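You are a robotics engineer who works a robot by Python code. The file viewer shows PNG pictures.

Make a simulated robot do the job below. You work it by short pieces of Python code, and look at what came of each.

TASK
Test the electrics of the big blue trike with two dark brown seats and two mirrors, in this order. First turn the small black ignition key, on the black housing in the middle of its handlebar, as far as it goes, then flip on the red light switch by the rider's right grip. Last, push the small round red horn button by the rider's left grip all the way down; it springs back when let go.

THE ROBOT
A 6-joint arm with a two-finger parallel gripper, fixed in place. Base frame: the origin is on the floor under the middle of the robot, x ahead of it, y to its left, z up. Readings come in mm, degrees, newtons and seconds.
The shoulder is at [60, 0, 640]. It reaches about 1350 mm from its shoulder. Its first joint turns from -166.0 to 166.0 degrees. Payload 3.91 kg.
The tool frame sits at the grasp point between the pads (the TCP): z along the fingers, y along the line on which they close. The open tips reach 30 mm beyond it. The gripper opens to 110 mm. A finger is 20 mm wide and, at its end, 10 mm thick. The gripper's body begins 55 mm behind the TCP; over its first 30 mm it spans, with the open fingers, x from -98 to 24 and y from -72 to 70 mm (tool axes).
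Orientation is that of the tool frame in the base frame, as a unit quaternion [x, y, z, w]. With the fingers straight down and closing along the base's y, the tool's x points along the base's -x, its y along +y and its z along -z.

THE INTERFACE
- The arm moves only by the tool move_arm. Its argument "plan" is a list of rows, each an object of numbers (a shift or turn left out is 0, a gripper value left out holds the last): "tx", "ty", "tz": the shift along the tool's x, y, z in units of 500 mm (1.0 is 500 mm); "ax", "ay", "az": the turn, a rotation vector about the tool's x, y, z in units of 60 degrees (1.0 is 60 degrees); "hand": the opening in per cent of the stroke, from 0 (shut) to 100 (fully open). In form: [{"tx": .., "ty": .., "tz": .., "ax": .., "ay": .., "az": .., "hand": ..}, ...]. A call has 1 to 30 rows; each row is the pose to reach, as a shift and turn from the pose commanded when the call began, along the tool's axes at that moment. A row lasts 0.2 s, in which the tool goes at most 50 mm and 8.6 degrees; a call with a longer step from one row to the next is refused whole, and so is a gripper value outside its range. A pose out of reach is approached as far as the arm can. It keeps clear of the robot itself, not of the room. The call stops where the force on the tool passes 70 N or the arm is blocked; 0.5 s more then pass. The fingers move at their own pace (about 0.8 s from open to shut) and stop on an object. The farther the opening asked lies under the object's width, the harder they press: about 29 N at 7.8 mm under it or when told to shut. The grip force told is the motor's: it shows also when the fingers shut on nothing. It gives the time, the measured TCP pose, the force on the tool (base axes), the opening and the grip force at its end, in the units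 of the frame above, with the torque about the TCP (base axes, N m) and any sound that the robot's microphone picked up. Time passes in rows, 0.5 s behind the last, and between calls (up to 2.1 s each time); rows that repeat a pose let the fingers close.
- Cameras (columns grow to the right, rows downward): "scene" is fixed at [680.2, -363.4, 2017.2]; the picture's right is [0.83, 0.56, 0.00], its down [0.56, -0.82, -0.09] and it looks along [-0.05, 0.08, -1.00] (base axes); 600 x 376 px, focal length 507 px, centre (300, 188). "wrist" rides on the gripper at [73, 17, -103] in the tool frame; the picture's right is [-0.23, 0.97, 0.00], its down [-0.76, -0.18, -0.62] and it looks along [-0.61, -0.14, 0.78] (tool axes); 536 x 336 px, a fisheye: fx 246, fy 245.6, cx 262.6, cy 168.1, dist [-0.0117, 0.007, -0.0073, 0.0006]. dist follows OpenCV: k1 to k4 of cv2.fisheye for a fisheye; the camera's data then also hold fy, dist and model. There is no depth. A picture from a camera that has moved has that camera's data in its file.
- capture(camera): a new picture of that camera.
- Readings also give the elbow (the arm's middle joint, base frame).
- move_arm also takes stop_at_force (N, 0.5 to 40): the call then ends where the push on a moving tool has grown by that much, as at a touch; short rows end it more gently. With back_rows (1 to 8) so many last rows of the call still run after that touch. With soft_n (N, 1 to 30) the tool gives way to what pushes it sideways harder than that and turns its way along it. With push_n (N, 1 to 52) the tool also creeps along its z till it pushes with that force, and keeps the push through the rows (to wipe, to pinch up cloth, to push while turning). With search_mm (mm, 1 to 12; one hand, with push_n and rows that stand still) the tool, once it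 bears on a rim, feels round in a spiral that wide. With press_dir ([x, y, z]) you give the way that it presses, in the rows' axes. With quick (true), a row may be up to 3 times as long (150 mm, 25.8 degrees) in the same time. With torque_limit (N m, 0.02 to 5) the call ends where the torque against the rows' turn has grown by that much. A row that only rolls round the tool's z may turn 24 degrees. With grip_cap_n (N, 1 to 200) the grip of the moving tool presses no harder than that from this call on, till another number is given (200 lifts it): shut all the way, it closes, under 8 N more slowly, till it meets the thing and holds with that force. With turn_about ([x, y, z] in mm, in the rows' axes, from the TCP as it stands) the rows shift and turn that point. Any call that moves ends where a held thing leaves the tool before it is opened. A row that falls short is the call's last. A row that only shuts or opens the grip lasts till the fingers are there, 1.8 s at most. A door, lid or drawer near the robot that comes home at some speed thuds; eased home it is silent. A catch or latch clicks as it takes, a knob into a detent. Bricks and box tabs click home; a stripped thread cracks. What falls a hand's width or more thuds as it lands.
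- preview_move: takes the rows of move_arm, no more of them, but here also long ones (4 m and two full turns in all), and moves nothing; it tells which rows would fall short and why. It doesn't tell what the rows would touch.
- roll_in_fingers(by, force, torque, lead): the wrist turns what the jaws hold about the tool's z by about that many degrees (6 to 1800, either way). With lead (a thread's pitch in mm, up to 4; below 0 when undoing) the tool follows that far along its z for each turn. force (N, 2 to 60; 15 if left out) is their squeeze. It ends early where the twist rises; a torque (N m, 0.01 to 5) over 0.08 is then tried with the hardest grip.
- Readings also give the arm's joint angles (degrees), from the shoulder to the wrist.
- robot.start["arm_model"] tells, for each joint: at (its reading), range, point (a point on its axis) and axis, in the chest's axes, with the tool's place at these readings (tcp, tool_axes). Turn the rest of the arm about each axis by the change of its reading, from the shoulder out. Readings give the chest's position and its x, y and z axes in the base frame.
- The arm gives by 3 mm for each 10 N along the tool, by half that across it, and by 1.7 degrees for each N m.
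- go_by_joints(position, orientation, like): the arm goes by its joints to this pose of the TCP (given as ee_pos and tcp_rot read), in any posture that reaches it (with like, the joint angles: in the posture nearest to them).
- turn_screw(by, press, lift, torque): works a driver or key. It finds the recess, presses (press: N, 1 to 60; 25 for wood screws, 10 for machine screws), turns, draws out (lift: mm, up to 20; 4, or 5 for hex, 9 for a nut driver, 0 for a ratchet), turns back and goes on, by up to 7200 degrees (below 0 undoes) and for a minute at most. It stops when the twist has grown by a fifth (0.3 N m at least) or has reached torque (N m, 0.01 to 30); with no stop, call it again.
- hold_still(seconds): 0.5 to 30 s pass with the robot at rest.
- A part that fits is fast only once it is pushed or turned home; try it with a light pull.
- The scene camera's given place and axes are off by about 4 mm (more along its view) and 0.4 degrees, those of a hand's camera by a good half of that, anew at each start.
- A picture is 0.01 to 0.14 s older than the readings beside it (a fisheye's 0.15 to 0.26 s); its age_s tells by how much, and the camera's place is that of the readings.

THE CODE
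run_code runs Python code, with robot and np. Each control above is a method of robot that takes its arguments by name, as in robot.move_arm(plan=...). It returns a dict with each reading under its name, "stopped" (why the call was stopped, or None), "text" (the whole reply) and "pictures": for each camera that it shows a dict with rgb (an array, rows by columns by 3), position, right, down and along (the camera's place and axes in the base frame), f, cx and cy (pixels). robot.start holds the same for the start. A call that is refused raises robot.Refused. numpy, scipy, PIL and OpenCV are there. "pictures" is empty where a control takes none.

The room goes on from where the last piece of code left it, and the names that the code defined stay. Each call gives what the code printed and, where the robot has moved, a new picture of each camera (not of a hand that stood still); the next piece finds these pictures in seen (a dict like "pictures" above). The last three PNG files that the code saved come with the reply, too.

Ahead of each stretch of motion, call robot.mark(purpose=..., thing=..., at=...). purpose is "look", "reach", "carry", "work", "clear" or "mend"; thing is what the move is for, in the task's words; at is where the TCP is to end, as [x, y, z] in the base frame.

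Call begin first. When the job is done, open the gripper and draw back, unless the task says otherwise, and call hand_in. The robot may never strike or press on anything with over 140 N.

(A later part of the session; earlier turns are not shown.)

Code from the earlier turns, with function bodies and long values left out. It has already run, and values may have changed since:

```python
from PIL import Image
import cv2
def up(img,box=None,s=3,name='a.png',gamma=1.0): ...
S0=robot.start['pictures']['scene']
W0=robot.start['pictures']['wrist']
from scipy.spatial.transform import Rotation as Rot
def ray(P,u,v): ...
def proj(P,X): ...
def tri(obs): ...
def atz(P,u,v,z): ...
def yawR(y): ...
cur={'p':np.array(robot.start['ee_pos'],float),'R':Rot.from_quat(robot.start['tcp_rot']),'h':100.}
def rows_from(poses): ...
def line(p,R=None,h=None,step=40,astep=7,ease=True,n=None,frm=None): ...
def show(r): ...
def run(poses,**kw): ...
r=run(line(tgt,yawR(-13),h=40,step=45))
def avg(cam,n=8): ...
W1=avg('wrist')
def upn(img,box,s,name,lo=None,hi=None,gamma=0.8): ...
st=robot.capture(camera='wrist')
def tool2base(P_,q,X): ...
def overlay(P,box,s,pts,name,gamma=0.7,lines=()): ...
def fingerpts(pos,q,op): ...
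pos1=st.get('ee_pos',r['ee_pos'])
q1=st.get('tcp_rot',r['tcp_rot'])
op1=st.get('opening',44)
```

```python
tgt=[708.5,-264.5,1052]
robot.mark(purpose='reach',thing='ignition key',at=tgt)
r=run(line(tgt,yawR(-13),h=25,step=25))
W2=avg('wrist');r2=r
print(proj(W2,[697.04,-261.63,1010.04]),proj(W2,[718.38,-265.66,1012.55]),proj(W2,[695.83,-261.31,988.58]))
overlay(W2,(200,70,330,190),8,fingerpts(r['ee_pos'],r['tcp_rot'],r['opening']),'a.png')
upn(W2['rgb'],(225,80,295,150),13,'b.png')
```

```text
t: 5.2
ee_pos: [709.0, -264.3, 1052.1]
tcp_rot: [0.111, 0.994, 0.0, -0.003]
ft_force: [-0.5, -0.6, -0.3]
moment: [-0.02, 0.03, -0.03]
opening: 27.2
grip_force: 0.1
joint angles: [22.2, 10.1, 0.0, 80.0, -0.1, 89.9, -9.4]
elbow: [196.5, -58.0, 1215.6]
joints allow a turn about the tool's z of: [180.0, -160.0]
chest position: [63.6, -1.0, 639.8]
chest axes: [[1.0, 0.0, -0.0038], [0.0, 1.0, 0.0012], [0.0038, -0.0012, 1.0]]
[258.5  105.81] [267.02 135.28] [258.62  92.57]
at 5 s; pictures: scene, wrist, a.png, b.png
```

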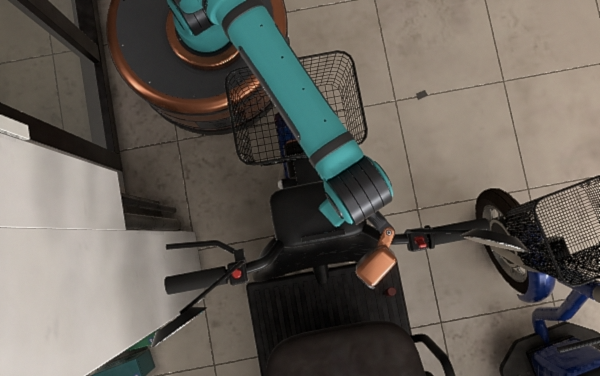

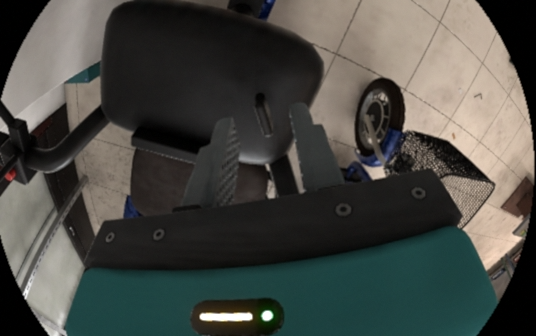

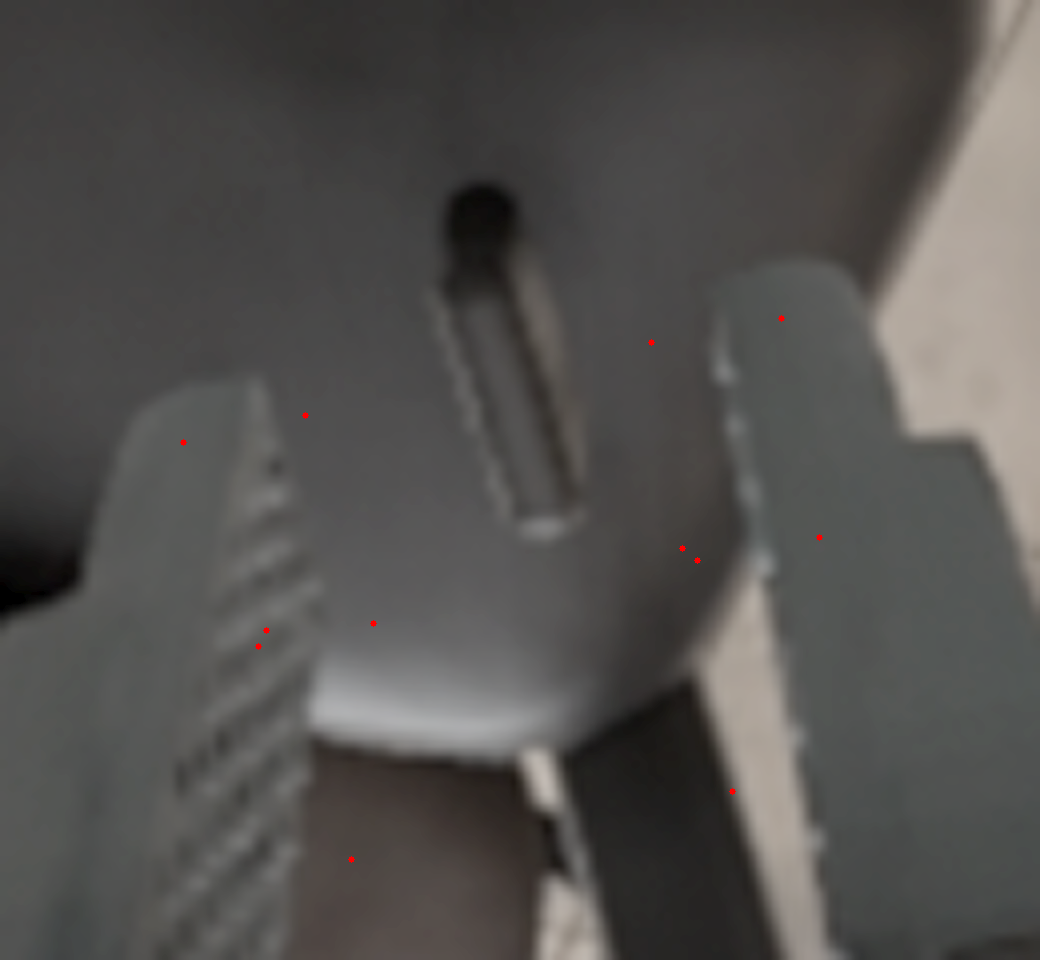

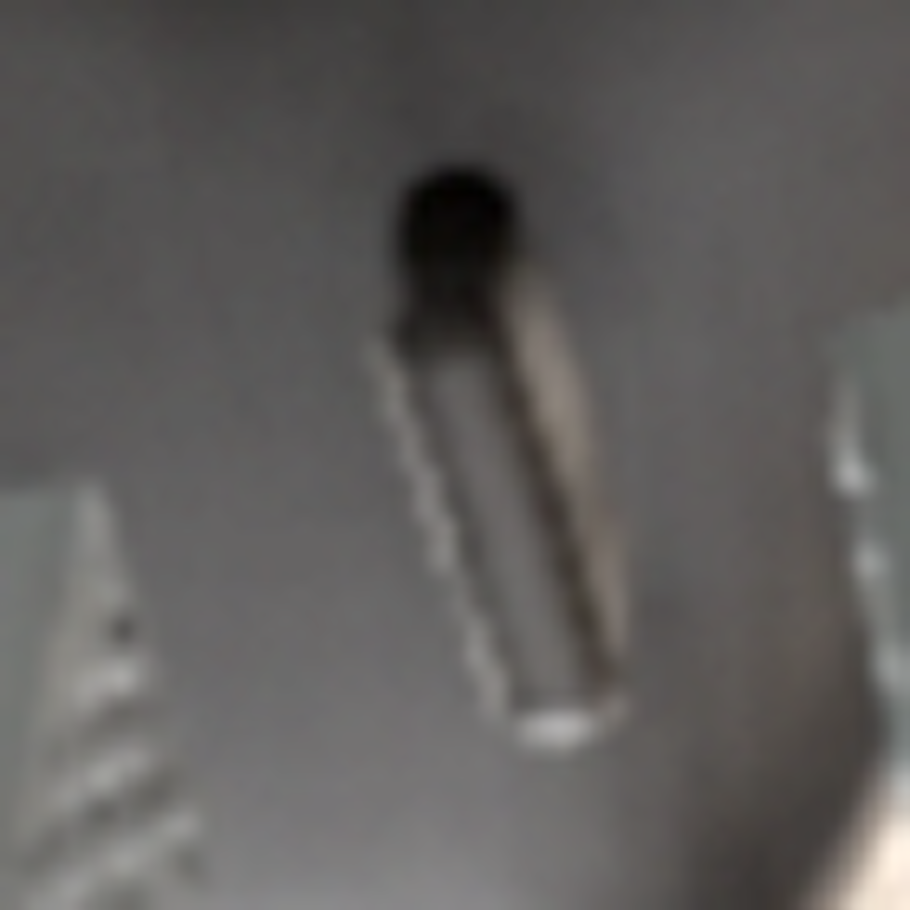

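```python
R0=Rot.from_quat(robot.start['tcp_rot']);p0=np.array(robot.start['ee_pos'])
CT=dict(W0);CT['position']=R0.inv().apply(W0['position']-p0)
for k in('right','down','along'):CT[k]=R0.inv().apply(W0[k])
print({k:CT[k] for k in('position','right','down','along')})
def tcp_of(P):
    A=np.array([P[k] for k in('right','down','along')]).T;B=np.array([CT[k] for k in('right','down','along')]).T
    R=Rot.from_matrix(A@np.linalg.inv(B));return P['position']-R.apply(CT['position']),R
for P in(W1,W2,seen['wrist']):
    p,R=tcp_of(P);print(p,R.as_quat().round(4).tolist())
def on_plane(P,u,v,axis,val):
    o,d=ray(P,u,v);return o+d*(val-o[axis])/d[axis]
tips={'W0':[(100+302/4-.5,70+243/4-.5),(100+1012/4-.5,70+97/4-.5)],'W1':[(160+443/7-.5,80+272/7-.5),(160+980/7-.5,80+163/7-.5)],'W2':[(200+255/8-.5,70+378/8-.5),(200+715/8-.5,70+280/8-.5)]}
for k,v in tips.items(): print(k,[on_plane(CT,*q,0,10) for q in v],[on_plane(CT,*q,2,30) for q in v])
nt=tri([(W1,251,78.5),(W0,348.75,162.25),(W2,259.1,106.8)]);ft=tri([(W1,257.6,102.8),(W0,347.5,171.2),(W2,267.4,135.5)]);nb=tri([(W1,251.7,70.8),(W0,346.2,155.3),(W2,259.9,92.7)])
print(nt,ft,nb)
p,R=tcp_of(W2)
for X in(nt,ft,nb):print(R.inv().apply(X[0]-p))
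up(np.hstack([W1['rgb'][90:220,160:360],W2['rgb'][90:220,160:360]]),None,4,'a.png',0.6)
```

```text
{'position': array([  72.82,   15.55, -104.15]), 'right': array([-0.23,  0.97,  0.  ]), 'down': array([-0.76, -0.18, -0.62]), 'along': array([-0.61, -0.14,  0.78])}
[ 712.02 -255.42 1107.16] [0.1124, 0.9937, -0.0015, -0.0012]
[ 707.27 -261.77 1053.23] [0.1111, 0.9938, 0.0012, -0.0012]
[ 707.27 -261.77 1053.23] [0.1111, 0.9938, 0.0012, -0.0012]
W0 [array([ 10.  , -60.69,  36.05]), array([10.  , 58.15, 35.62])] [array([ 12.71, -57.4 ,  30.  ]), array([12.52, 56.44, 30.  ])]
W1 [array([ 10.  , -25.56,  35.77]), array([10.  , 23.78, 35.11])] [array([ 12.59, -23.86,  30.  ]), array([12.31, 23.48, 30.  ])]
W2 [array([ 10.  , -19.7 ,  35.18]), array([10.  , 17.15, 35.5 ])] [array([ 12.34, -18.39,  30.  ]), array([12.48, 17.08, 30.  ])]
(array([ 697.4 , -261.6 , 1009.88]), array([0.58, 0.23, 0.47])) (array([ 718.55, -265.61, 1012.43]), array([0.42, 0.44, 0.18])) (array([ 696.26, -261.06,  988.  ]), array([0.45, 0.12, 0.51]))
[ 9.55 -2.12 43.37]
[-11.95  -1.35  40.77]
[10.72 -1.89 65.25]
at 5 s; pictures: a.png
```

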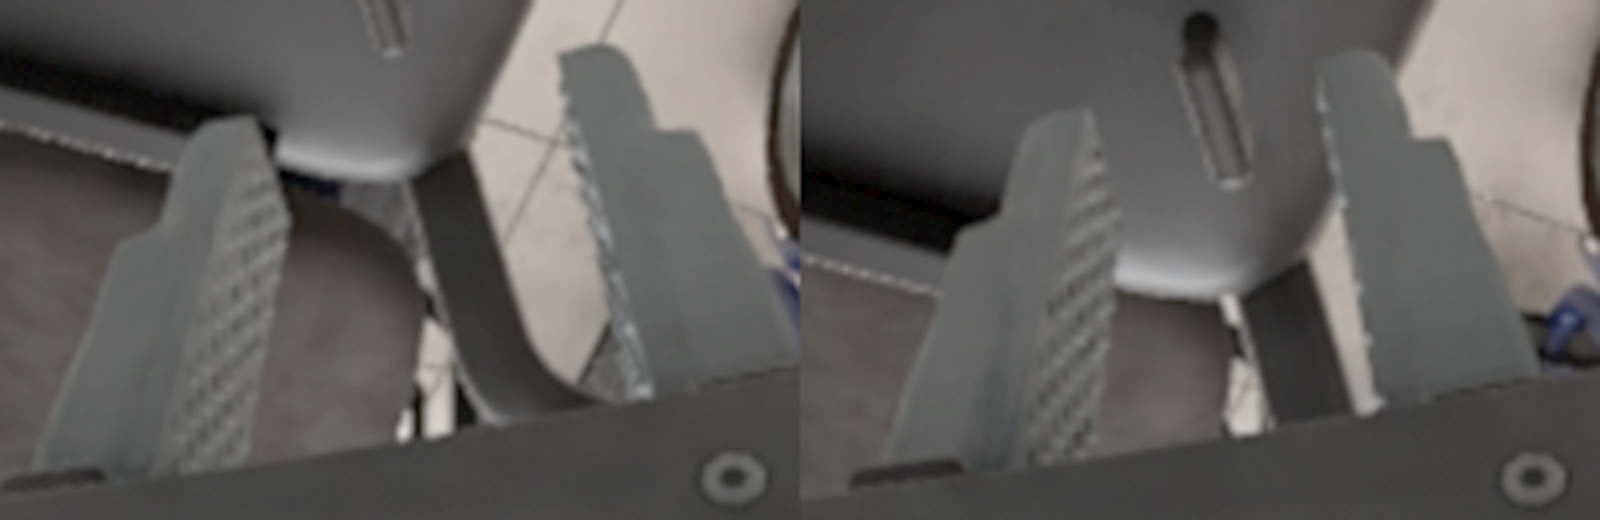

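```python
r=robot.hold_still(seconds=0.5);print(r['text'])
W2b=avg('wrist');p,R=tcp_of(W2b);print(p,R.as_quat().round(4).tolist(),W2b['position'],W2['position'])
up(np.hstack([W2['rgb'][70:190,200:330],W2b['rgb'][70:190,200:330]]),None,6,'a.png',0.6)
```

```text
t: 5.7
ee_pos: [708.7, -264.1, 1052.5]
tcp_rot: [0.111, 0.994, 0.0, -0.003]
ft_force: [-0.1, -0.4, -0.2]
mean force: [0.11, -0.32, -0.23]
moment: [0.01, -0.03, 0.0]
opening: 27.2
grip_force: 0.0
joint angles: [22.2, 10.1, 0.0, 80.0, -0.1, 90.0, -9.4]
elbow: [198.8, -56.4, 1215.7]
chest position: [63.5, -0.9, 639.9]
chest axes: [[1.0, 0.0, -0.0037], [0.0, 1.0, 0.0011], [0.0037, -0.0011, 1.0]]
[ 706.94 -261.57 1053.61] [0.1111, 0.9938, 0.0012, -0.0013] [ 639.6 -230.6 1158. ] [ 639.9 -230.8 1157.6]
at 6 s; pictures: scene, wrist, a.png
```

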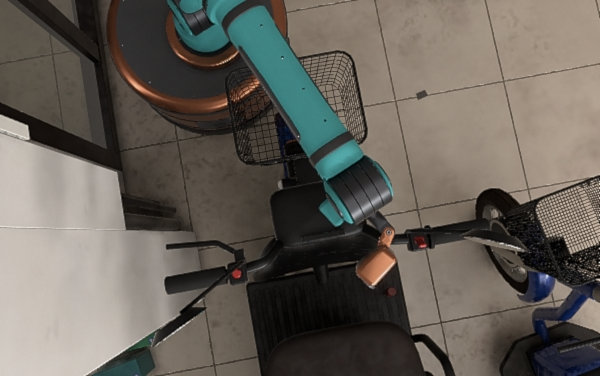

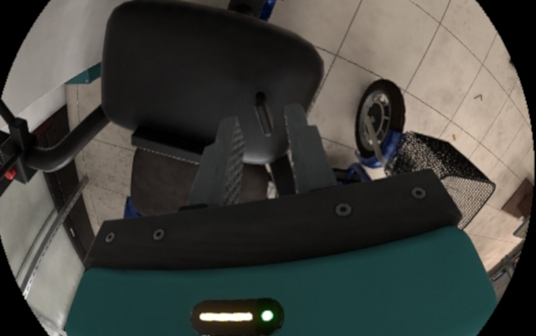

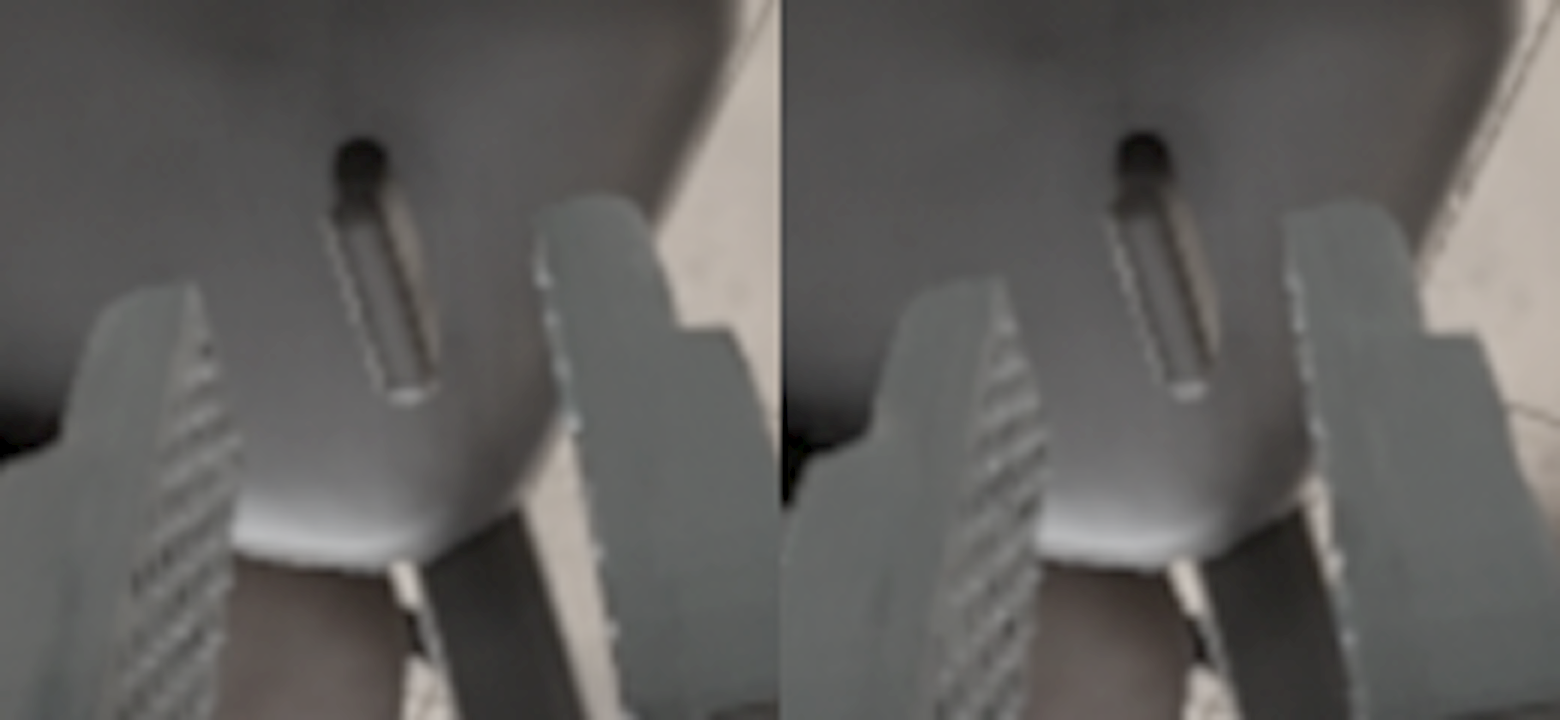

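```python
tgt=[710.6,-265.9,1024]
robot.mark(purpose='reach',thing='ignition key',at=tgt)
r=run(line(tgt,n=5),stop_at_force=8)
if r['stopped'] is None:
    r=run([(cur['p'],cur['R'],0)]*3)
    W3=avg('wrist',4);up(W3['rgb'],(180,70,350,210),6,'a.png',0.6)
```

```text
t: 7.6
ee_pos: [709.9, -265.9, 1025.2]
tcp_rot: [0.111, 0.994, 0.0, -0.003]
ft_force: [-0.2, 0.6, 0.3]
moment: [-0.02, -0.01, 0.01]
opening: 27.2
grip_force: 0.1
joint angles: [22.2, 10.1, 0.0, 82.9, -0.1, 87.1, -9.4]
elbow: [198.8, -56.4, 1215.7]
joints allow a turn about the tool's z of: [180.0, -160.0]
chest position: [63.5, -0.9, 639.9]
chest axes: [[1.0, 0.0, -0.0037], [0.0, 1.0, 0.0011], [0.0037, -0.0011, 1.0]]
t: 8.8
ee_pos: [710.1, -264.2, 1024.6]
tcp_rot: [0.111, 0.994, 0.0, -0.003]
ft_force: [-0.6, 1.9, 0.7]
mean force: [0.26, 0.91, 0.39]
moment: [0.07, 0.26, 0.01]
opening: 7.0
grip_force: 29.0
joint angles: [22.2, 10.2, 0.0, 82.8, 0.0, 87.1, -9.5]
elbow: [199.7, -56.9, 1214.4]
joints allow a turn about the tool's z of: [180.0, -160.0]
chest position: [63.5, -0.8, 639.9]
chest axes: [[1.0, 0.0001, -0.0037], [-0.0001, 1.0, 0.001], [0.0037, -0.001, 1.0]]
at 9 s; pictures: scene, wrist, a.png
```

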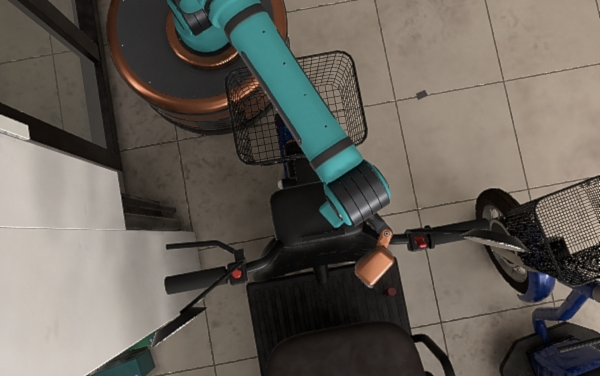

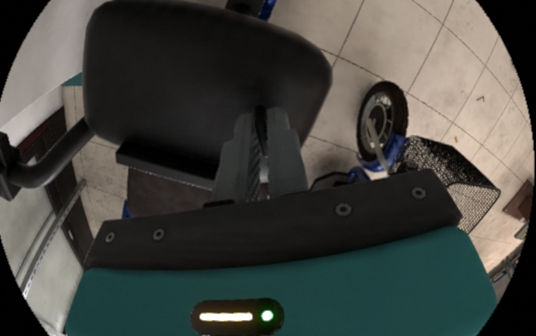

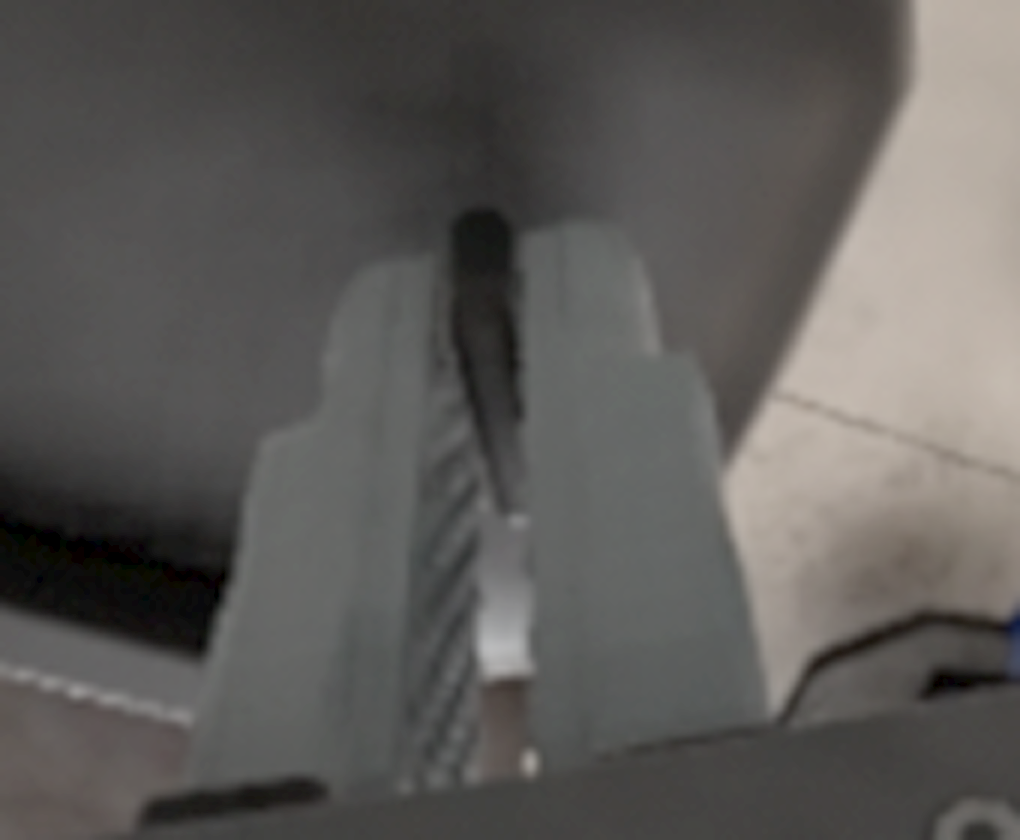

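```python
kp=np.array([710.3,-264.5,1024])
robot.mark(purpose='work',thing='ignition key',at=kp.tolist())
poses=[(kp,yawR(-13-4*i),None) for i in range(1,31)]
r=run(poses,torque_limit=0.3)
def yaw_of(q): 
    x=-Rot.from_quat(q).apply([1,0,0]);return np.degrees(np.arctan2(x[1],x[0]))
print(yaw_of(r['tcp_rot']))
W4=avg('wrist',4);up(W4['rgb'],(180,70,350,210),6,'a.png',0.6)
```

```text
t: 13.0
ee_pos: [710.0, -263.8, 1024.6]
tcp_rot: [0.644, 0.765, -0.001, 0.002]
ft_force: [-0.3, 1.0, 0.1]
moment: [-0.01, -0.04, 0.35]
opening: 7.0
grip_force: 29.3
joint angles: [22.1, 10.0, 0.0, 83.0, -0.1, 86.7, 58.1]
elbow: [199.8, -54.3, 1216.3]
joints allow a turn about the tool's z of: [110.0, -230.0]
chest position: [63.5, -0.9, 639.8]
chest axes: [[1.0, 0.0, -0.0038], [0.0, 1.0, 0.0011], [0.0038, -0.0011, 1.0]]
heard: click
stopped in row 19: the torque grew by the amount asked; the commanded pose is now the measured one
-80.18349190424004
at 13 s; pictures: scene, wrist, a.png
```

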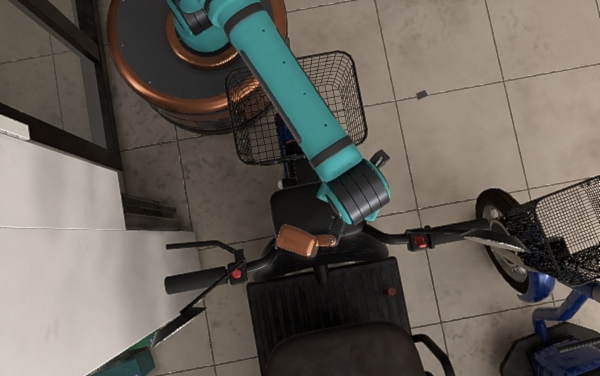

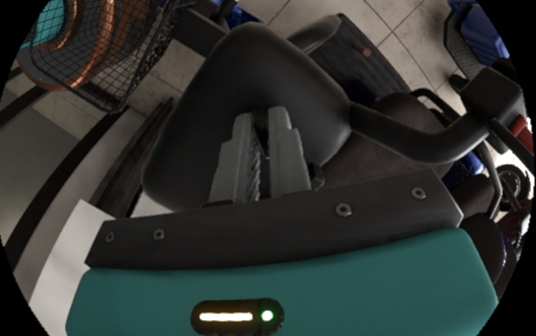

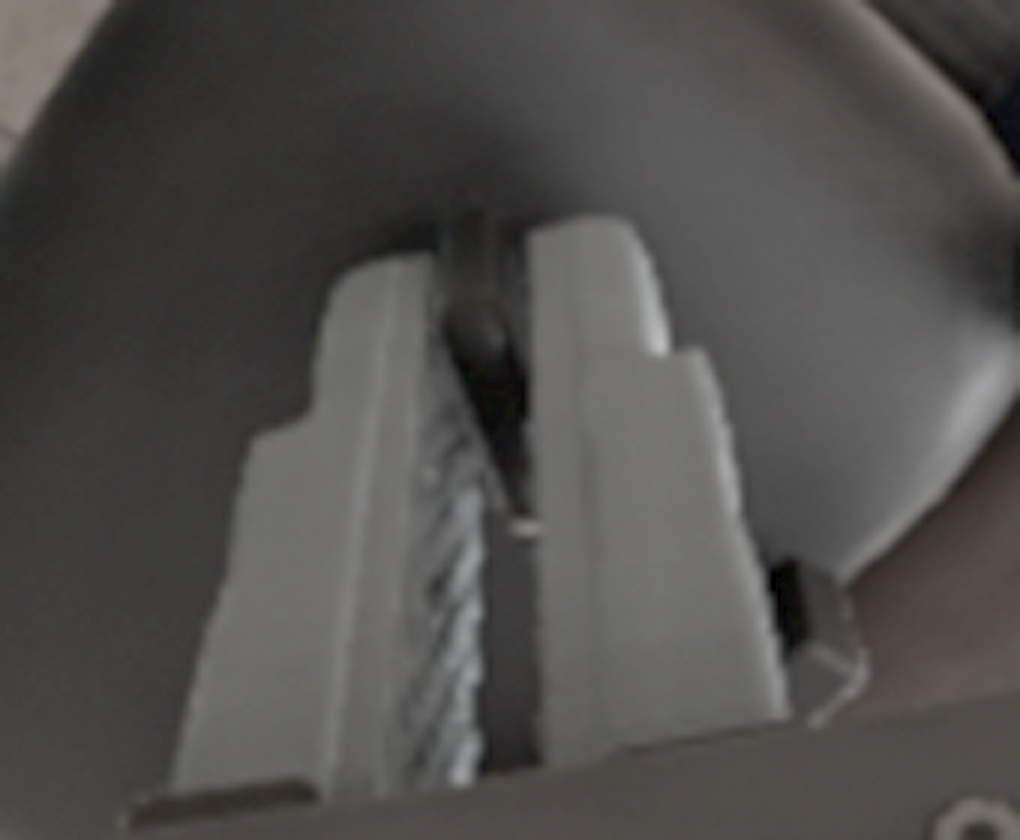

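```python
upn(W4['rgb'],(400,50,536,200),6,'c.png',gamma=0.6)
tgt=[712,-263,1085]
robot.mark(purpose='clear',thing='ignition key',at=tgt)
p=cur['p'].copy()
poses=[(p,cur['R'],25)]*2+line(tgt,step=25)
r=run(poses)
W5=avg('wrist');S5=avg('scene')
up(W5['rgb'],None,2.8,'a.png',0.6);up(S5['rgb'],(250,130,550,300),5,'b.png',0.6)
```

```text
t: 15.1
ee_pos: [713.9, -264.1, 1084.0]
tcp_rot: [0.647, 0.762, 0.0, 0.001]
ft_force: [-1.0, -0.3, 0.2]
moment: [0.01, 0.0, 0.04]
opening: 27.9
grip_force: 0.0
joint angles: [22.1, 10.8, 0.0, 75.7, -0.1, 93.2, 58.6]
elbow: [204.8, -59.1, 1211.6]
joints allow a turn about the tool's z of: [110.0, -230.0]
chest position: [63.6, -0.9, 639.8]
chest axes: [[1.0, 0.0, -0.0037], [0.0, 1.0, 0.0011], [0.0037, -0.0011, 1.0]]
at 15 s; pictures: scene, wrist, c.png, a.png, b.png
```

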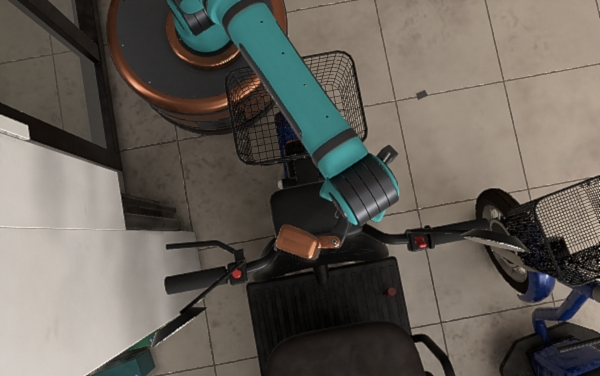

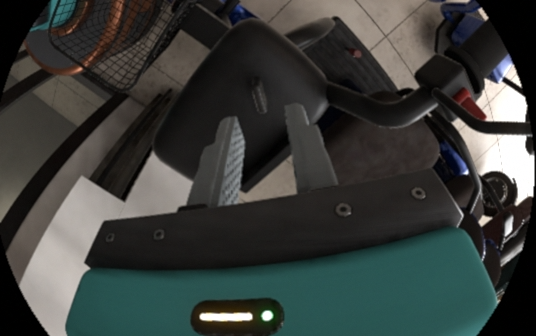

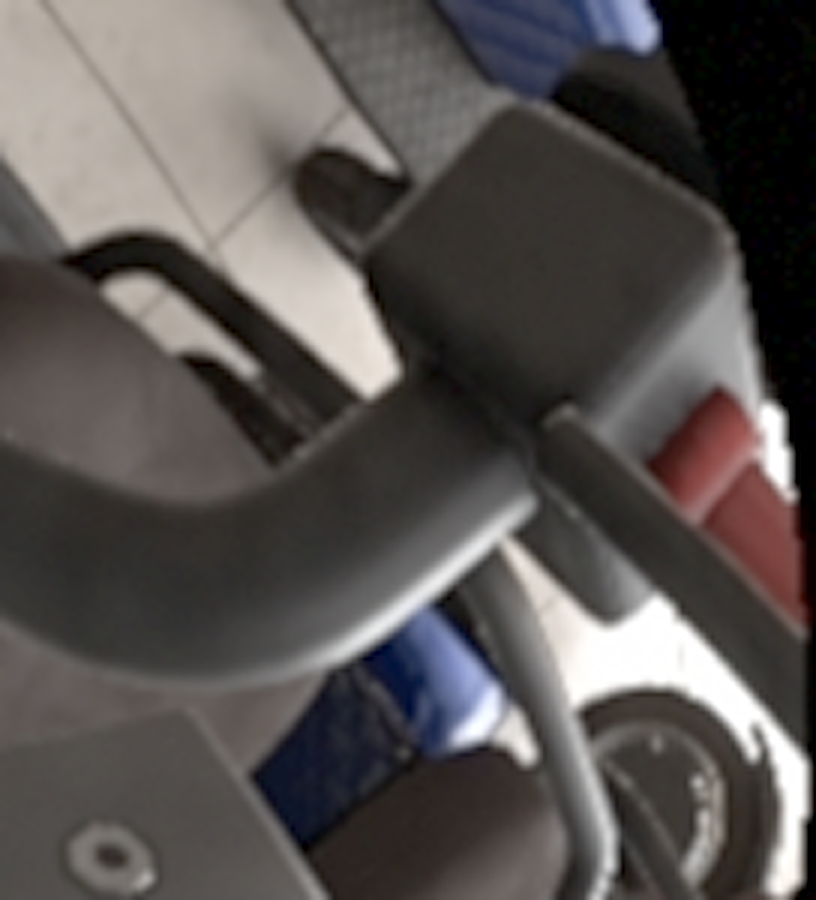

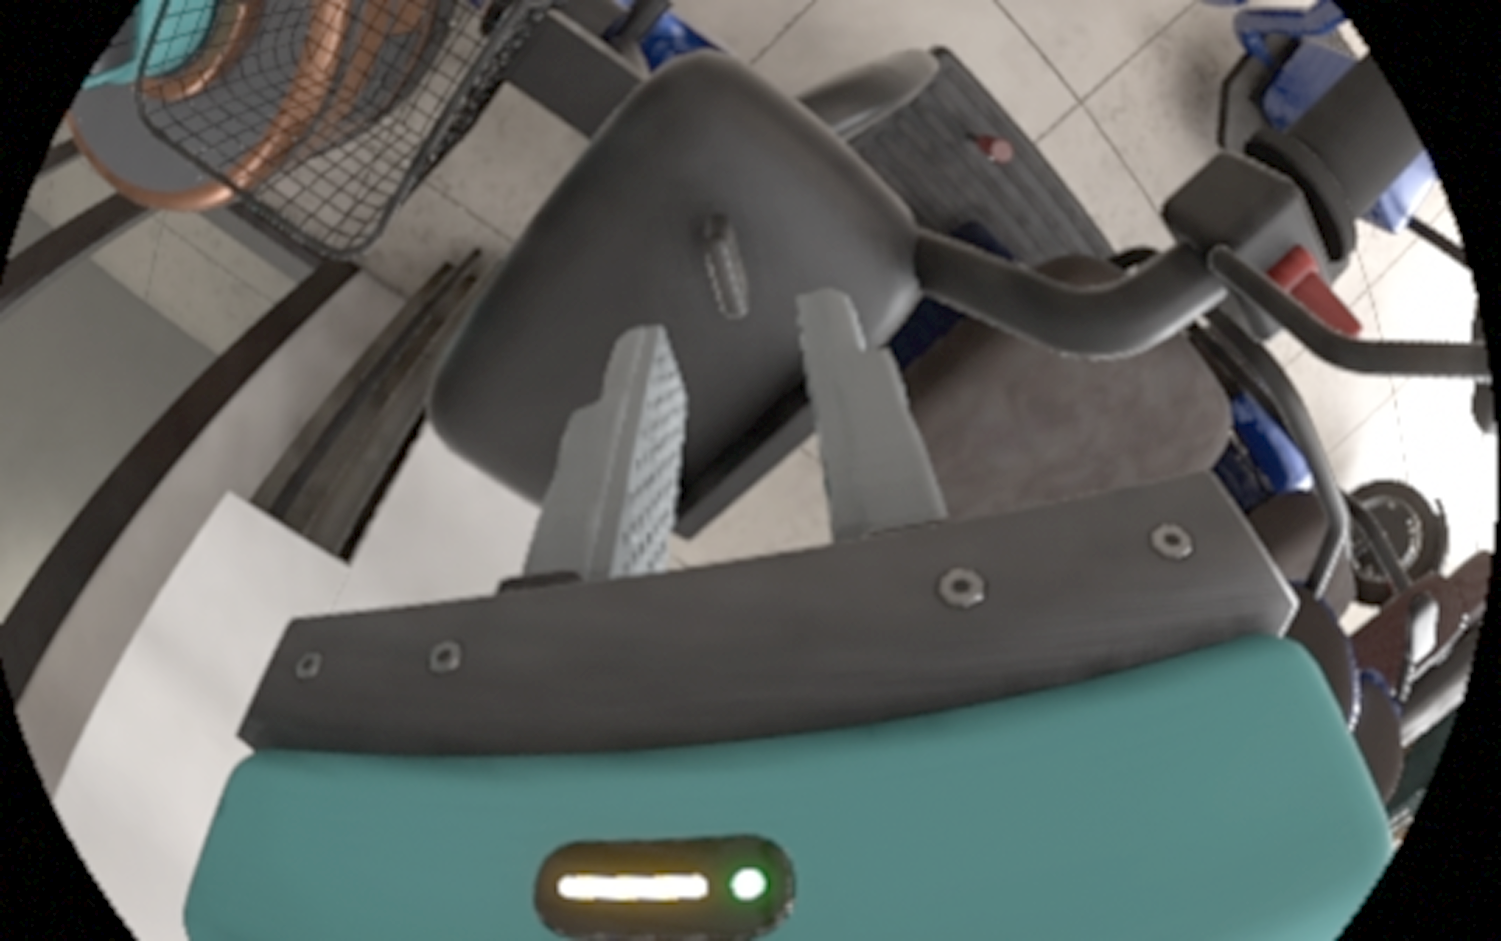

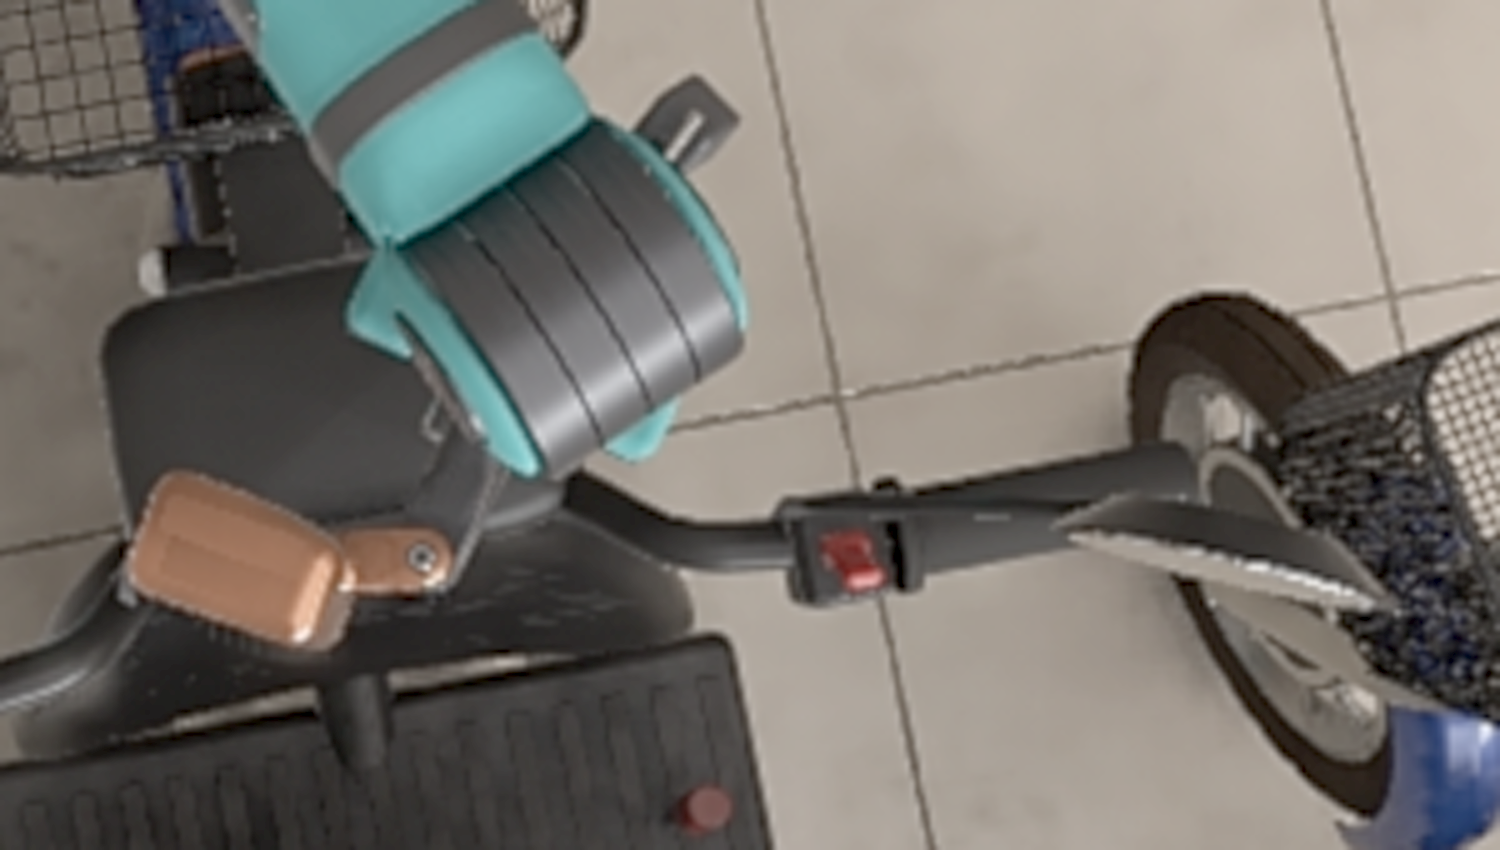

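```python
r=robot.hold_still(seconds=0.5);print(r['ee_pos'],r['tcp_rot'])
W5=avg('wrist');S5=avg('scene')
upn(W5['rgb'],(230,60,290,120),12,'a.png')
upn(W5['rgb'],(406,40,536,160),9,'b.png',gamma=0.6)
upn(S5['rgb'],(398,220,448,260),20,'c.png',gamma=0.6)
```

```text
[713.4, -264.0, 1084.0] [0.647, 0.762, 0.0, 0.001]
at 16 s; pictures: scene, wrist, a.png, b.png, c.png
```

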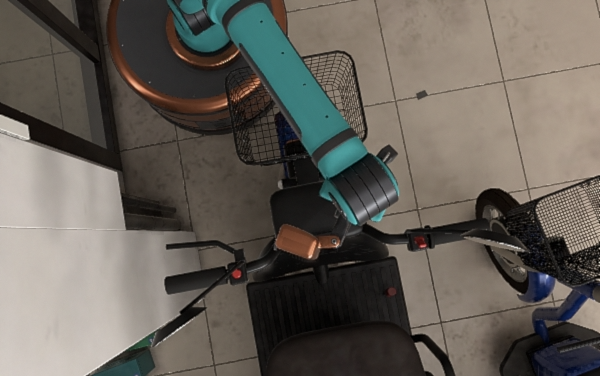

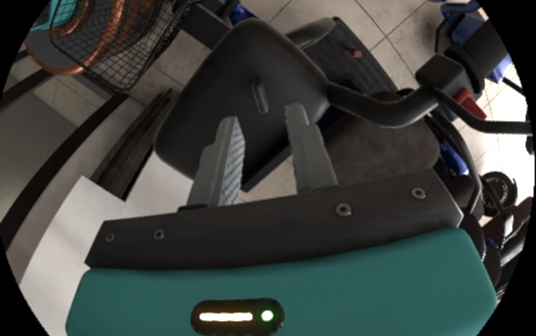

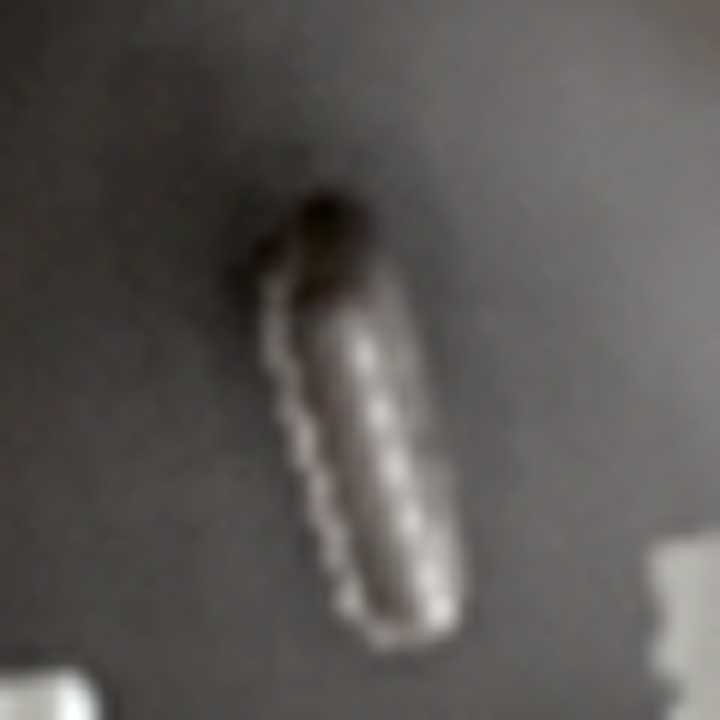

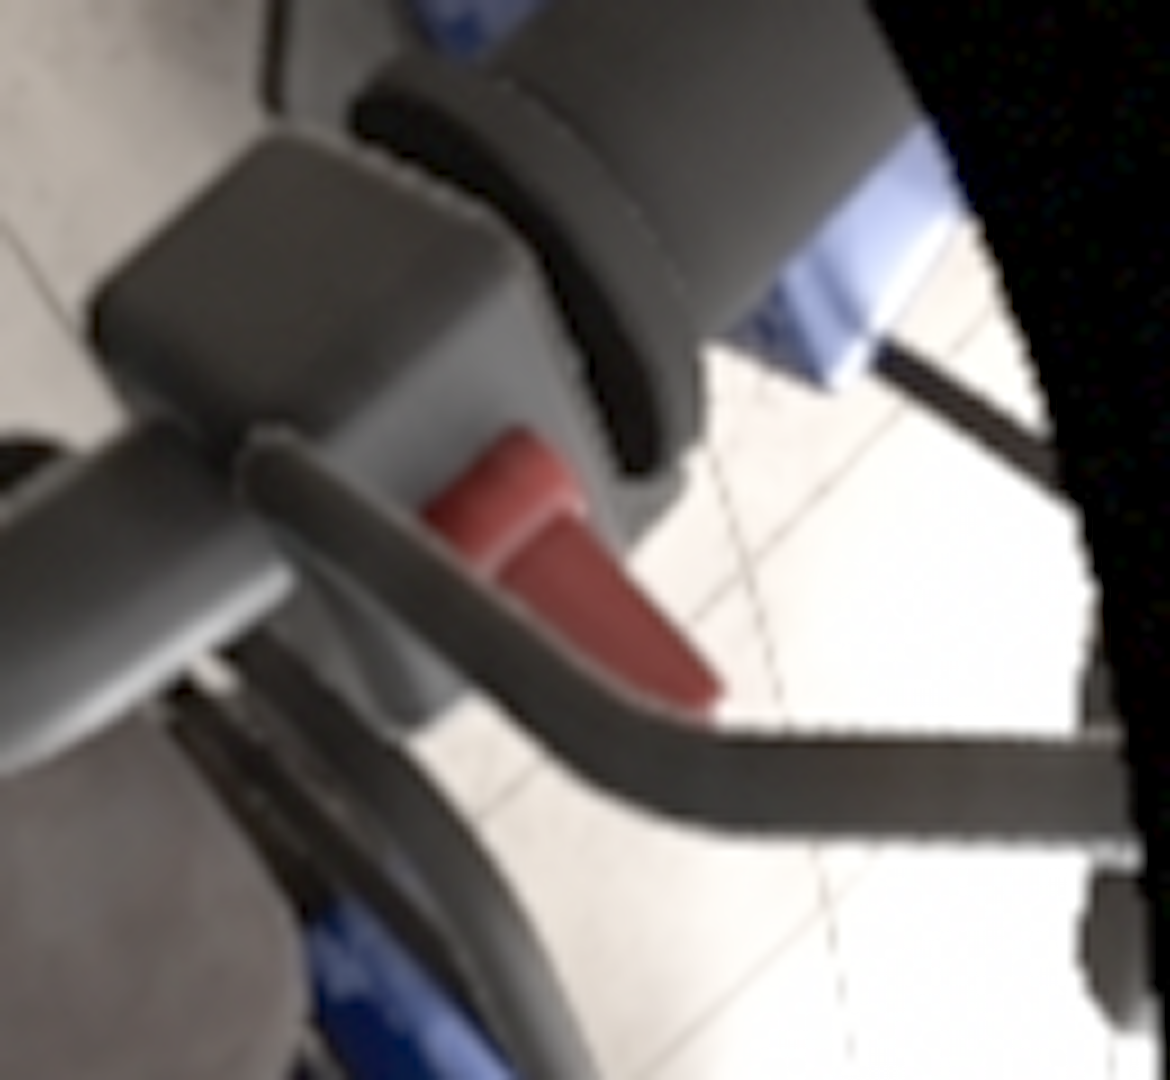

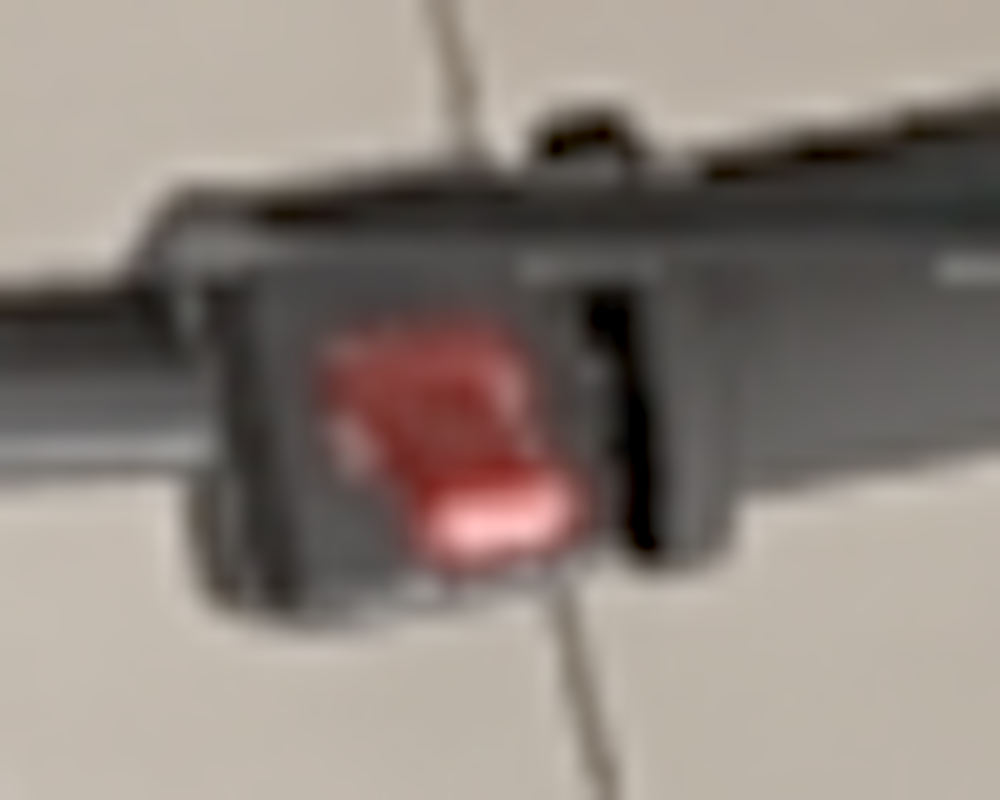

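```python
a=atz(W5,257.4,84.5,1011);b=atz(W5,263,112.8,1011);print('key',a,b,(a+b)/2,np.degrees(np.arctan2(*(b-a)[[1,0]])))
Sc=dict(S5);Sc['position']=S5['position']+np.array([-6,-5,0])
F=dict(tipO=[(W5,485,116.7),(Sc,426,244.5)],
hubO=[(W5,463.8,87.3),(Sc,422.2,235.7),(W4,519.8,114.8)],
hubO_w=[(W5,463.8,87.3),(W4,519.8,114.8)],
houseFO=[(W5,462.7,67.8),(W4,520.3,91.2)],
houseRI=[(W5,450.5,121.2),(W4,502,153.2),(Sc,413,250.5)],
houseRI_w=[(W5,450.5,121.2),(W4,502,153.2)],
stalk0=[(W5,435,90.6),(W4,492,120.3),(Sc,406,232.5)],
horn=[(W1,31.5,143.8),(W0,216.3,161.5),(Sc,236.3,273.3)])
for k,o in F.items():print(k,*tri(o))
# stalk: wrist rays against the scene's stalk line
def plane_hit(P,u,v,Q,a,b):
    o1,d1=ray(Q,*a);_,d2=ray(Q,*b);n=np.cross(d1,d2);o,d=ray(P,u,v);return o+d*((o1-o)@n)/(d@n)
for uv in[(435,90.6),(455,106),(470,119),(479,125),(490,126.5),(510,127),(529,127.5)]:
    X=plane_hit(W5,*uv,Sc,(407,231),(465,232));print(uv,X,proj(Sc,X))
up(S5['rgb'],(390,205,550,285),9,'a.png',0.55)
up(S5['rgb'],(140,225,280,355),8,'b.png',0.55)
```

```text
key [ 708.82 -251.16 1011.  ] [ 711.4  -275.39 1011.  ] [ 710.11 -263.28 1011.  ] -83.90784573782125
tipO [ 879.3  -250.35 1065.61] [0.87 0.87]
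hubO [ 870.99 -233.99 1040.04] [3.34 4.24 7.14]
hubO_w [ 871.31 -231.94 1040.84] [5.15 5.15]
houseFO [ 868.34 -217.31 1037.12] [4.85 4.85]
houseRI [ 872.94 -267.26 1035.6 ] [4.01 8.19 4.3 ]
houseRI_w [ 866.73 -261.98 1041.43] [5.96 5.96]
stalk0 [ 844.6  -243.34 1034.66] [1.9  8.26 7.07]
horn [ 613.48 -497.75 1049.51] [2.13 2.99 2.69]
(435, 90.6) [ 843.69 -244.4  1037.13] [408.89 230.99]
(455, 106) [ 843.99 -244.56 1063.28] [411.96 231.04]
(470, 119) [ 843.96 -244.82 1080.97] [413.98 231.07]
(479, 125) [ 845.07 -244.21 1089.35] [415.7 231.1]
(490, 126.5) [ 849.39 -241.48 1095.34] [419.28 231.17]
(510, 127) [ 858.58 -235.61 1104.74] [426.58 231.29]
(529, 127.5) [ 867.76 -229.75 1113.86] [433.99 231.42]
at 16 s; pictures: a.png, b.png
```

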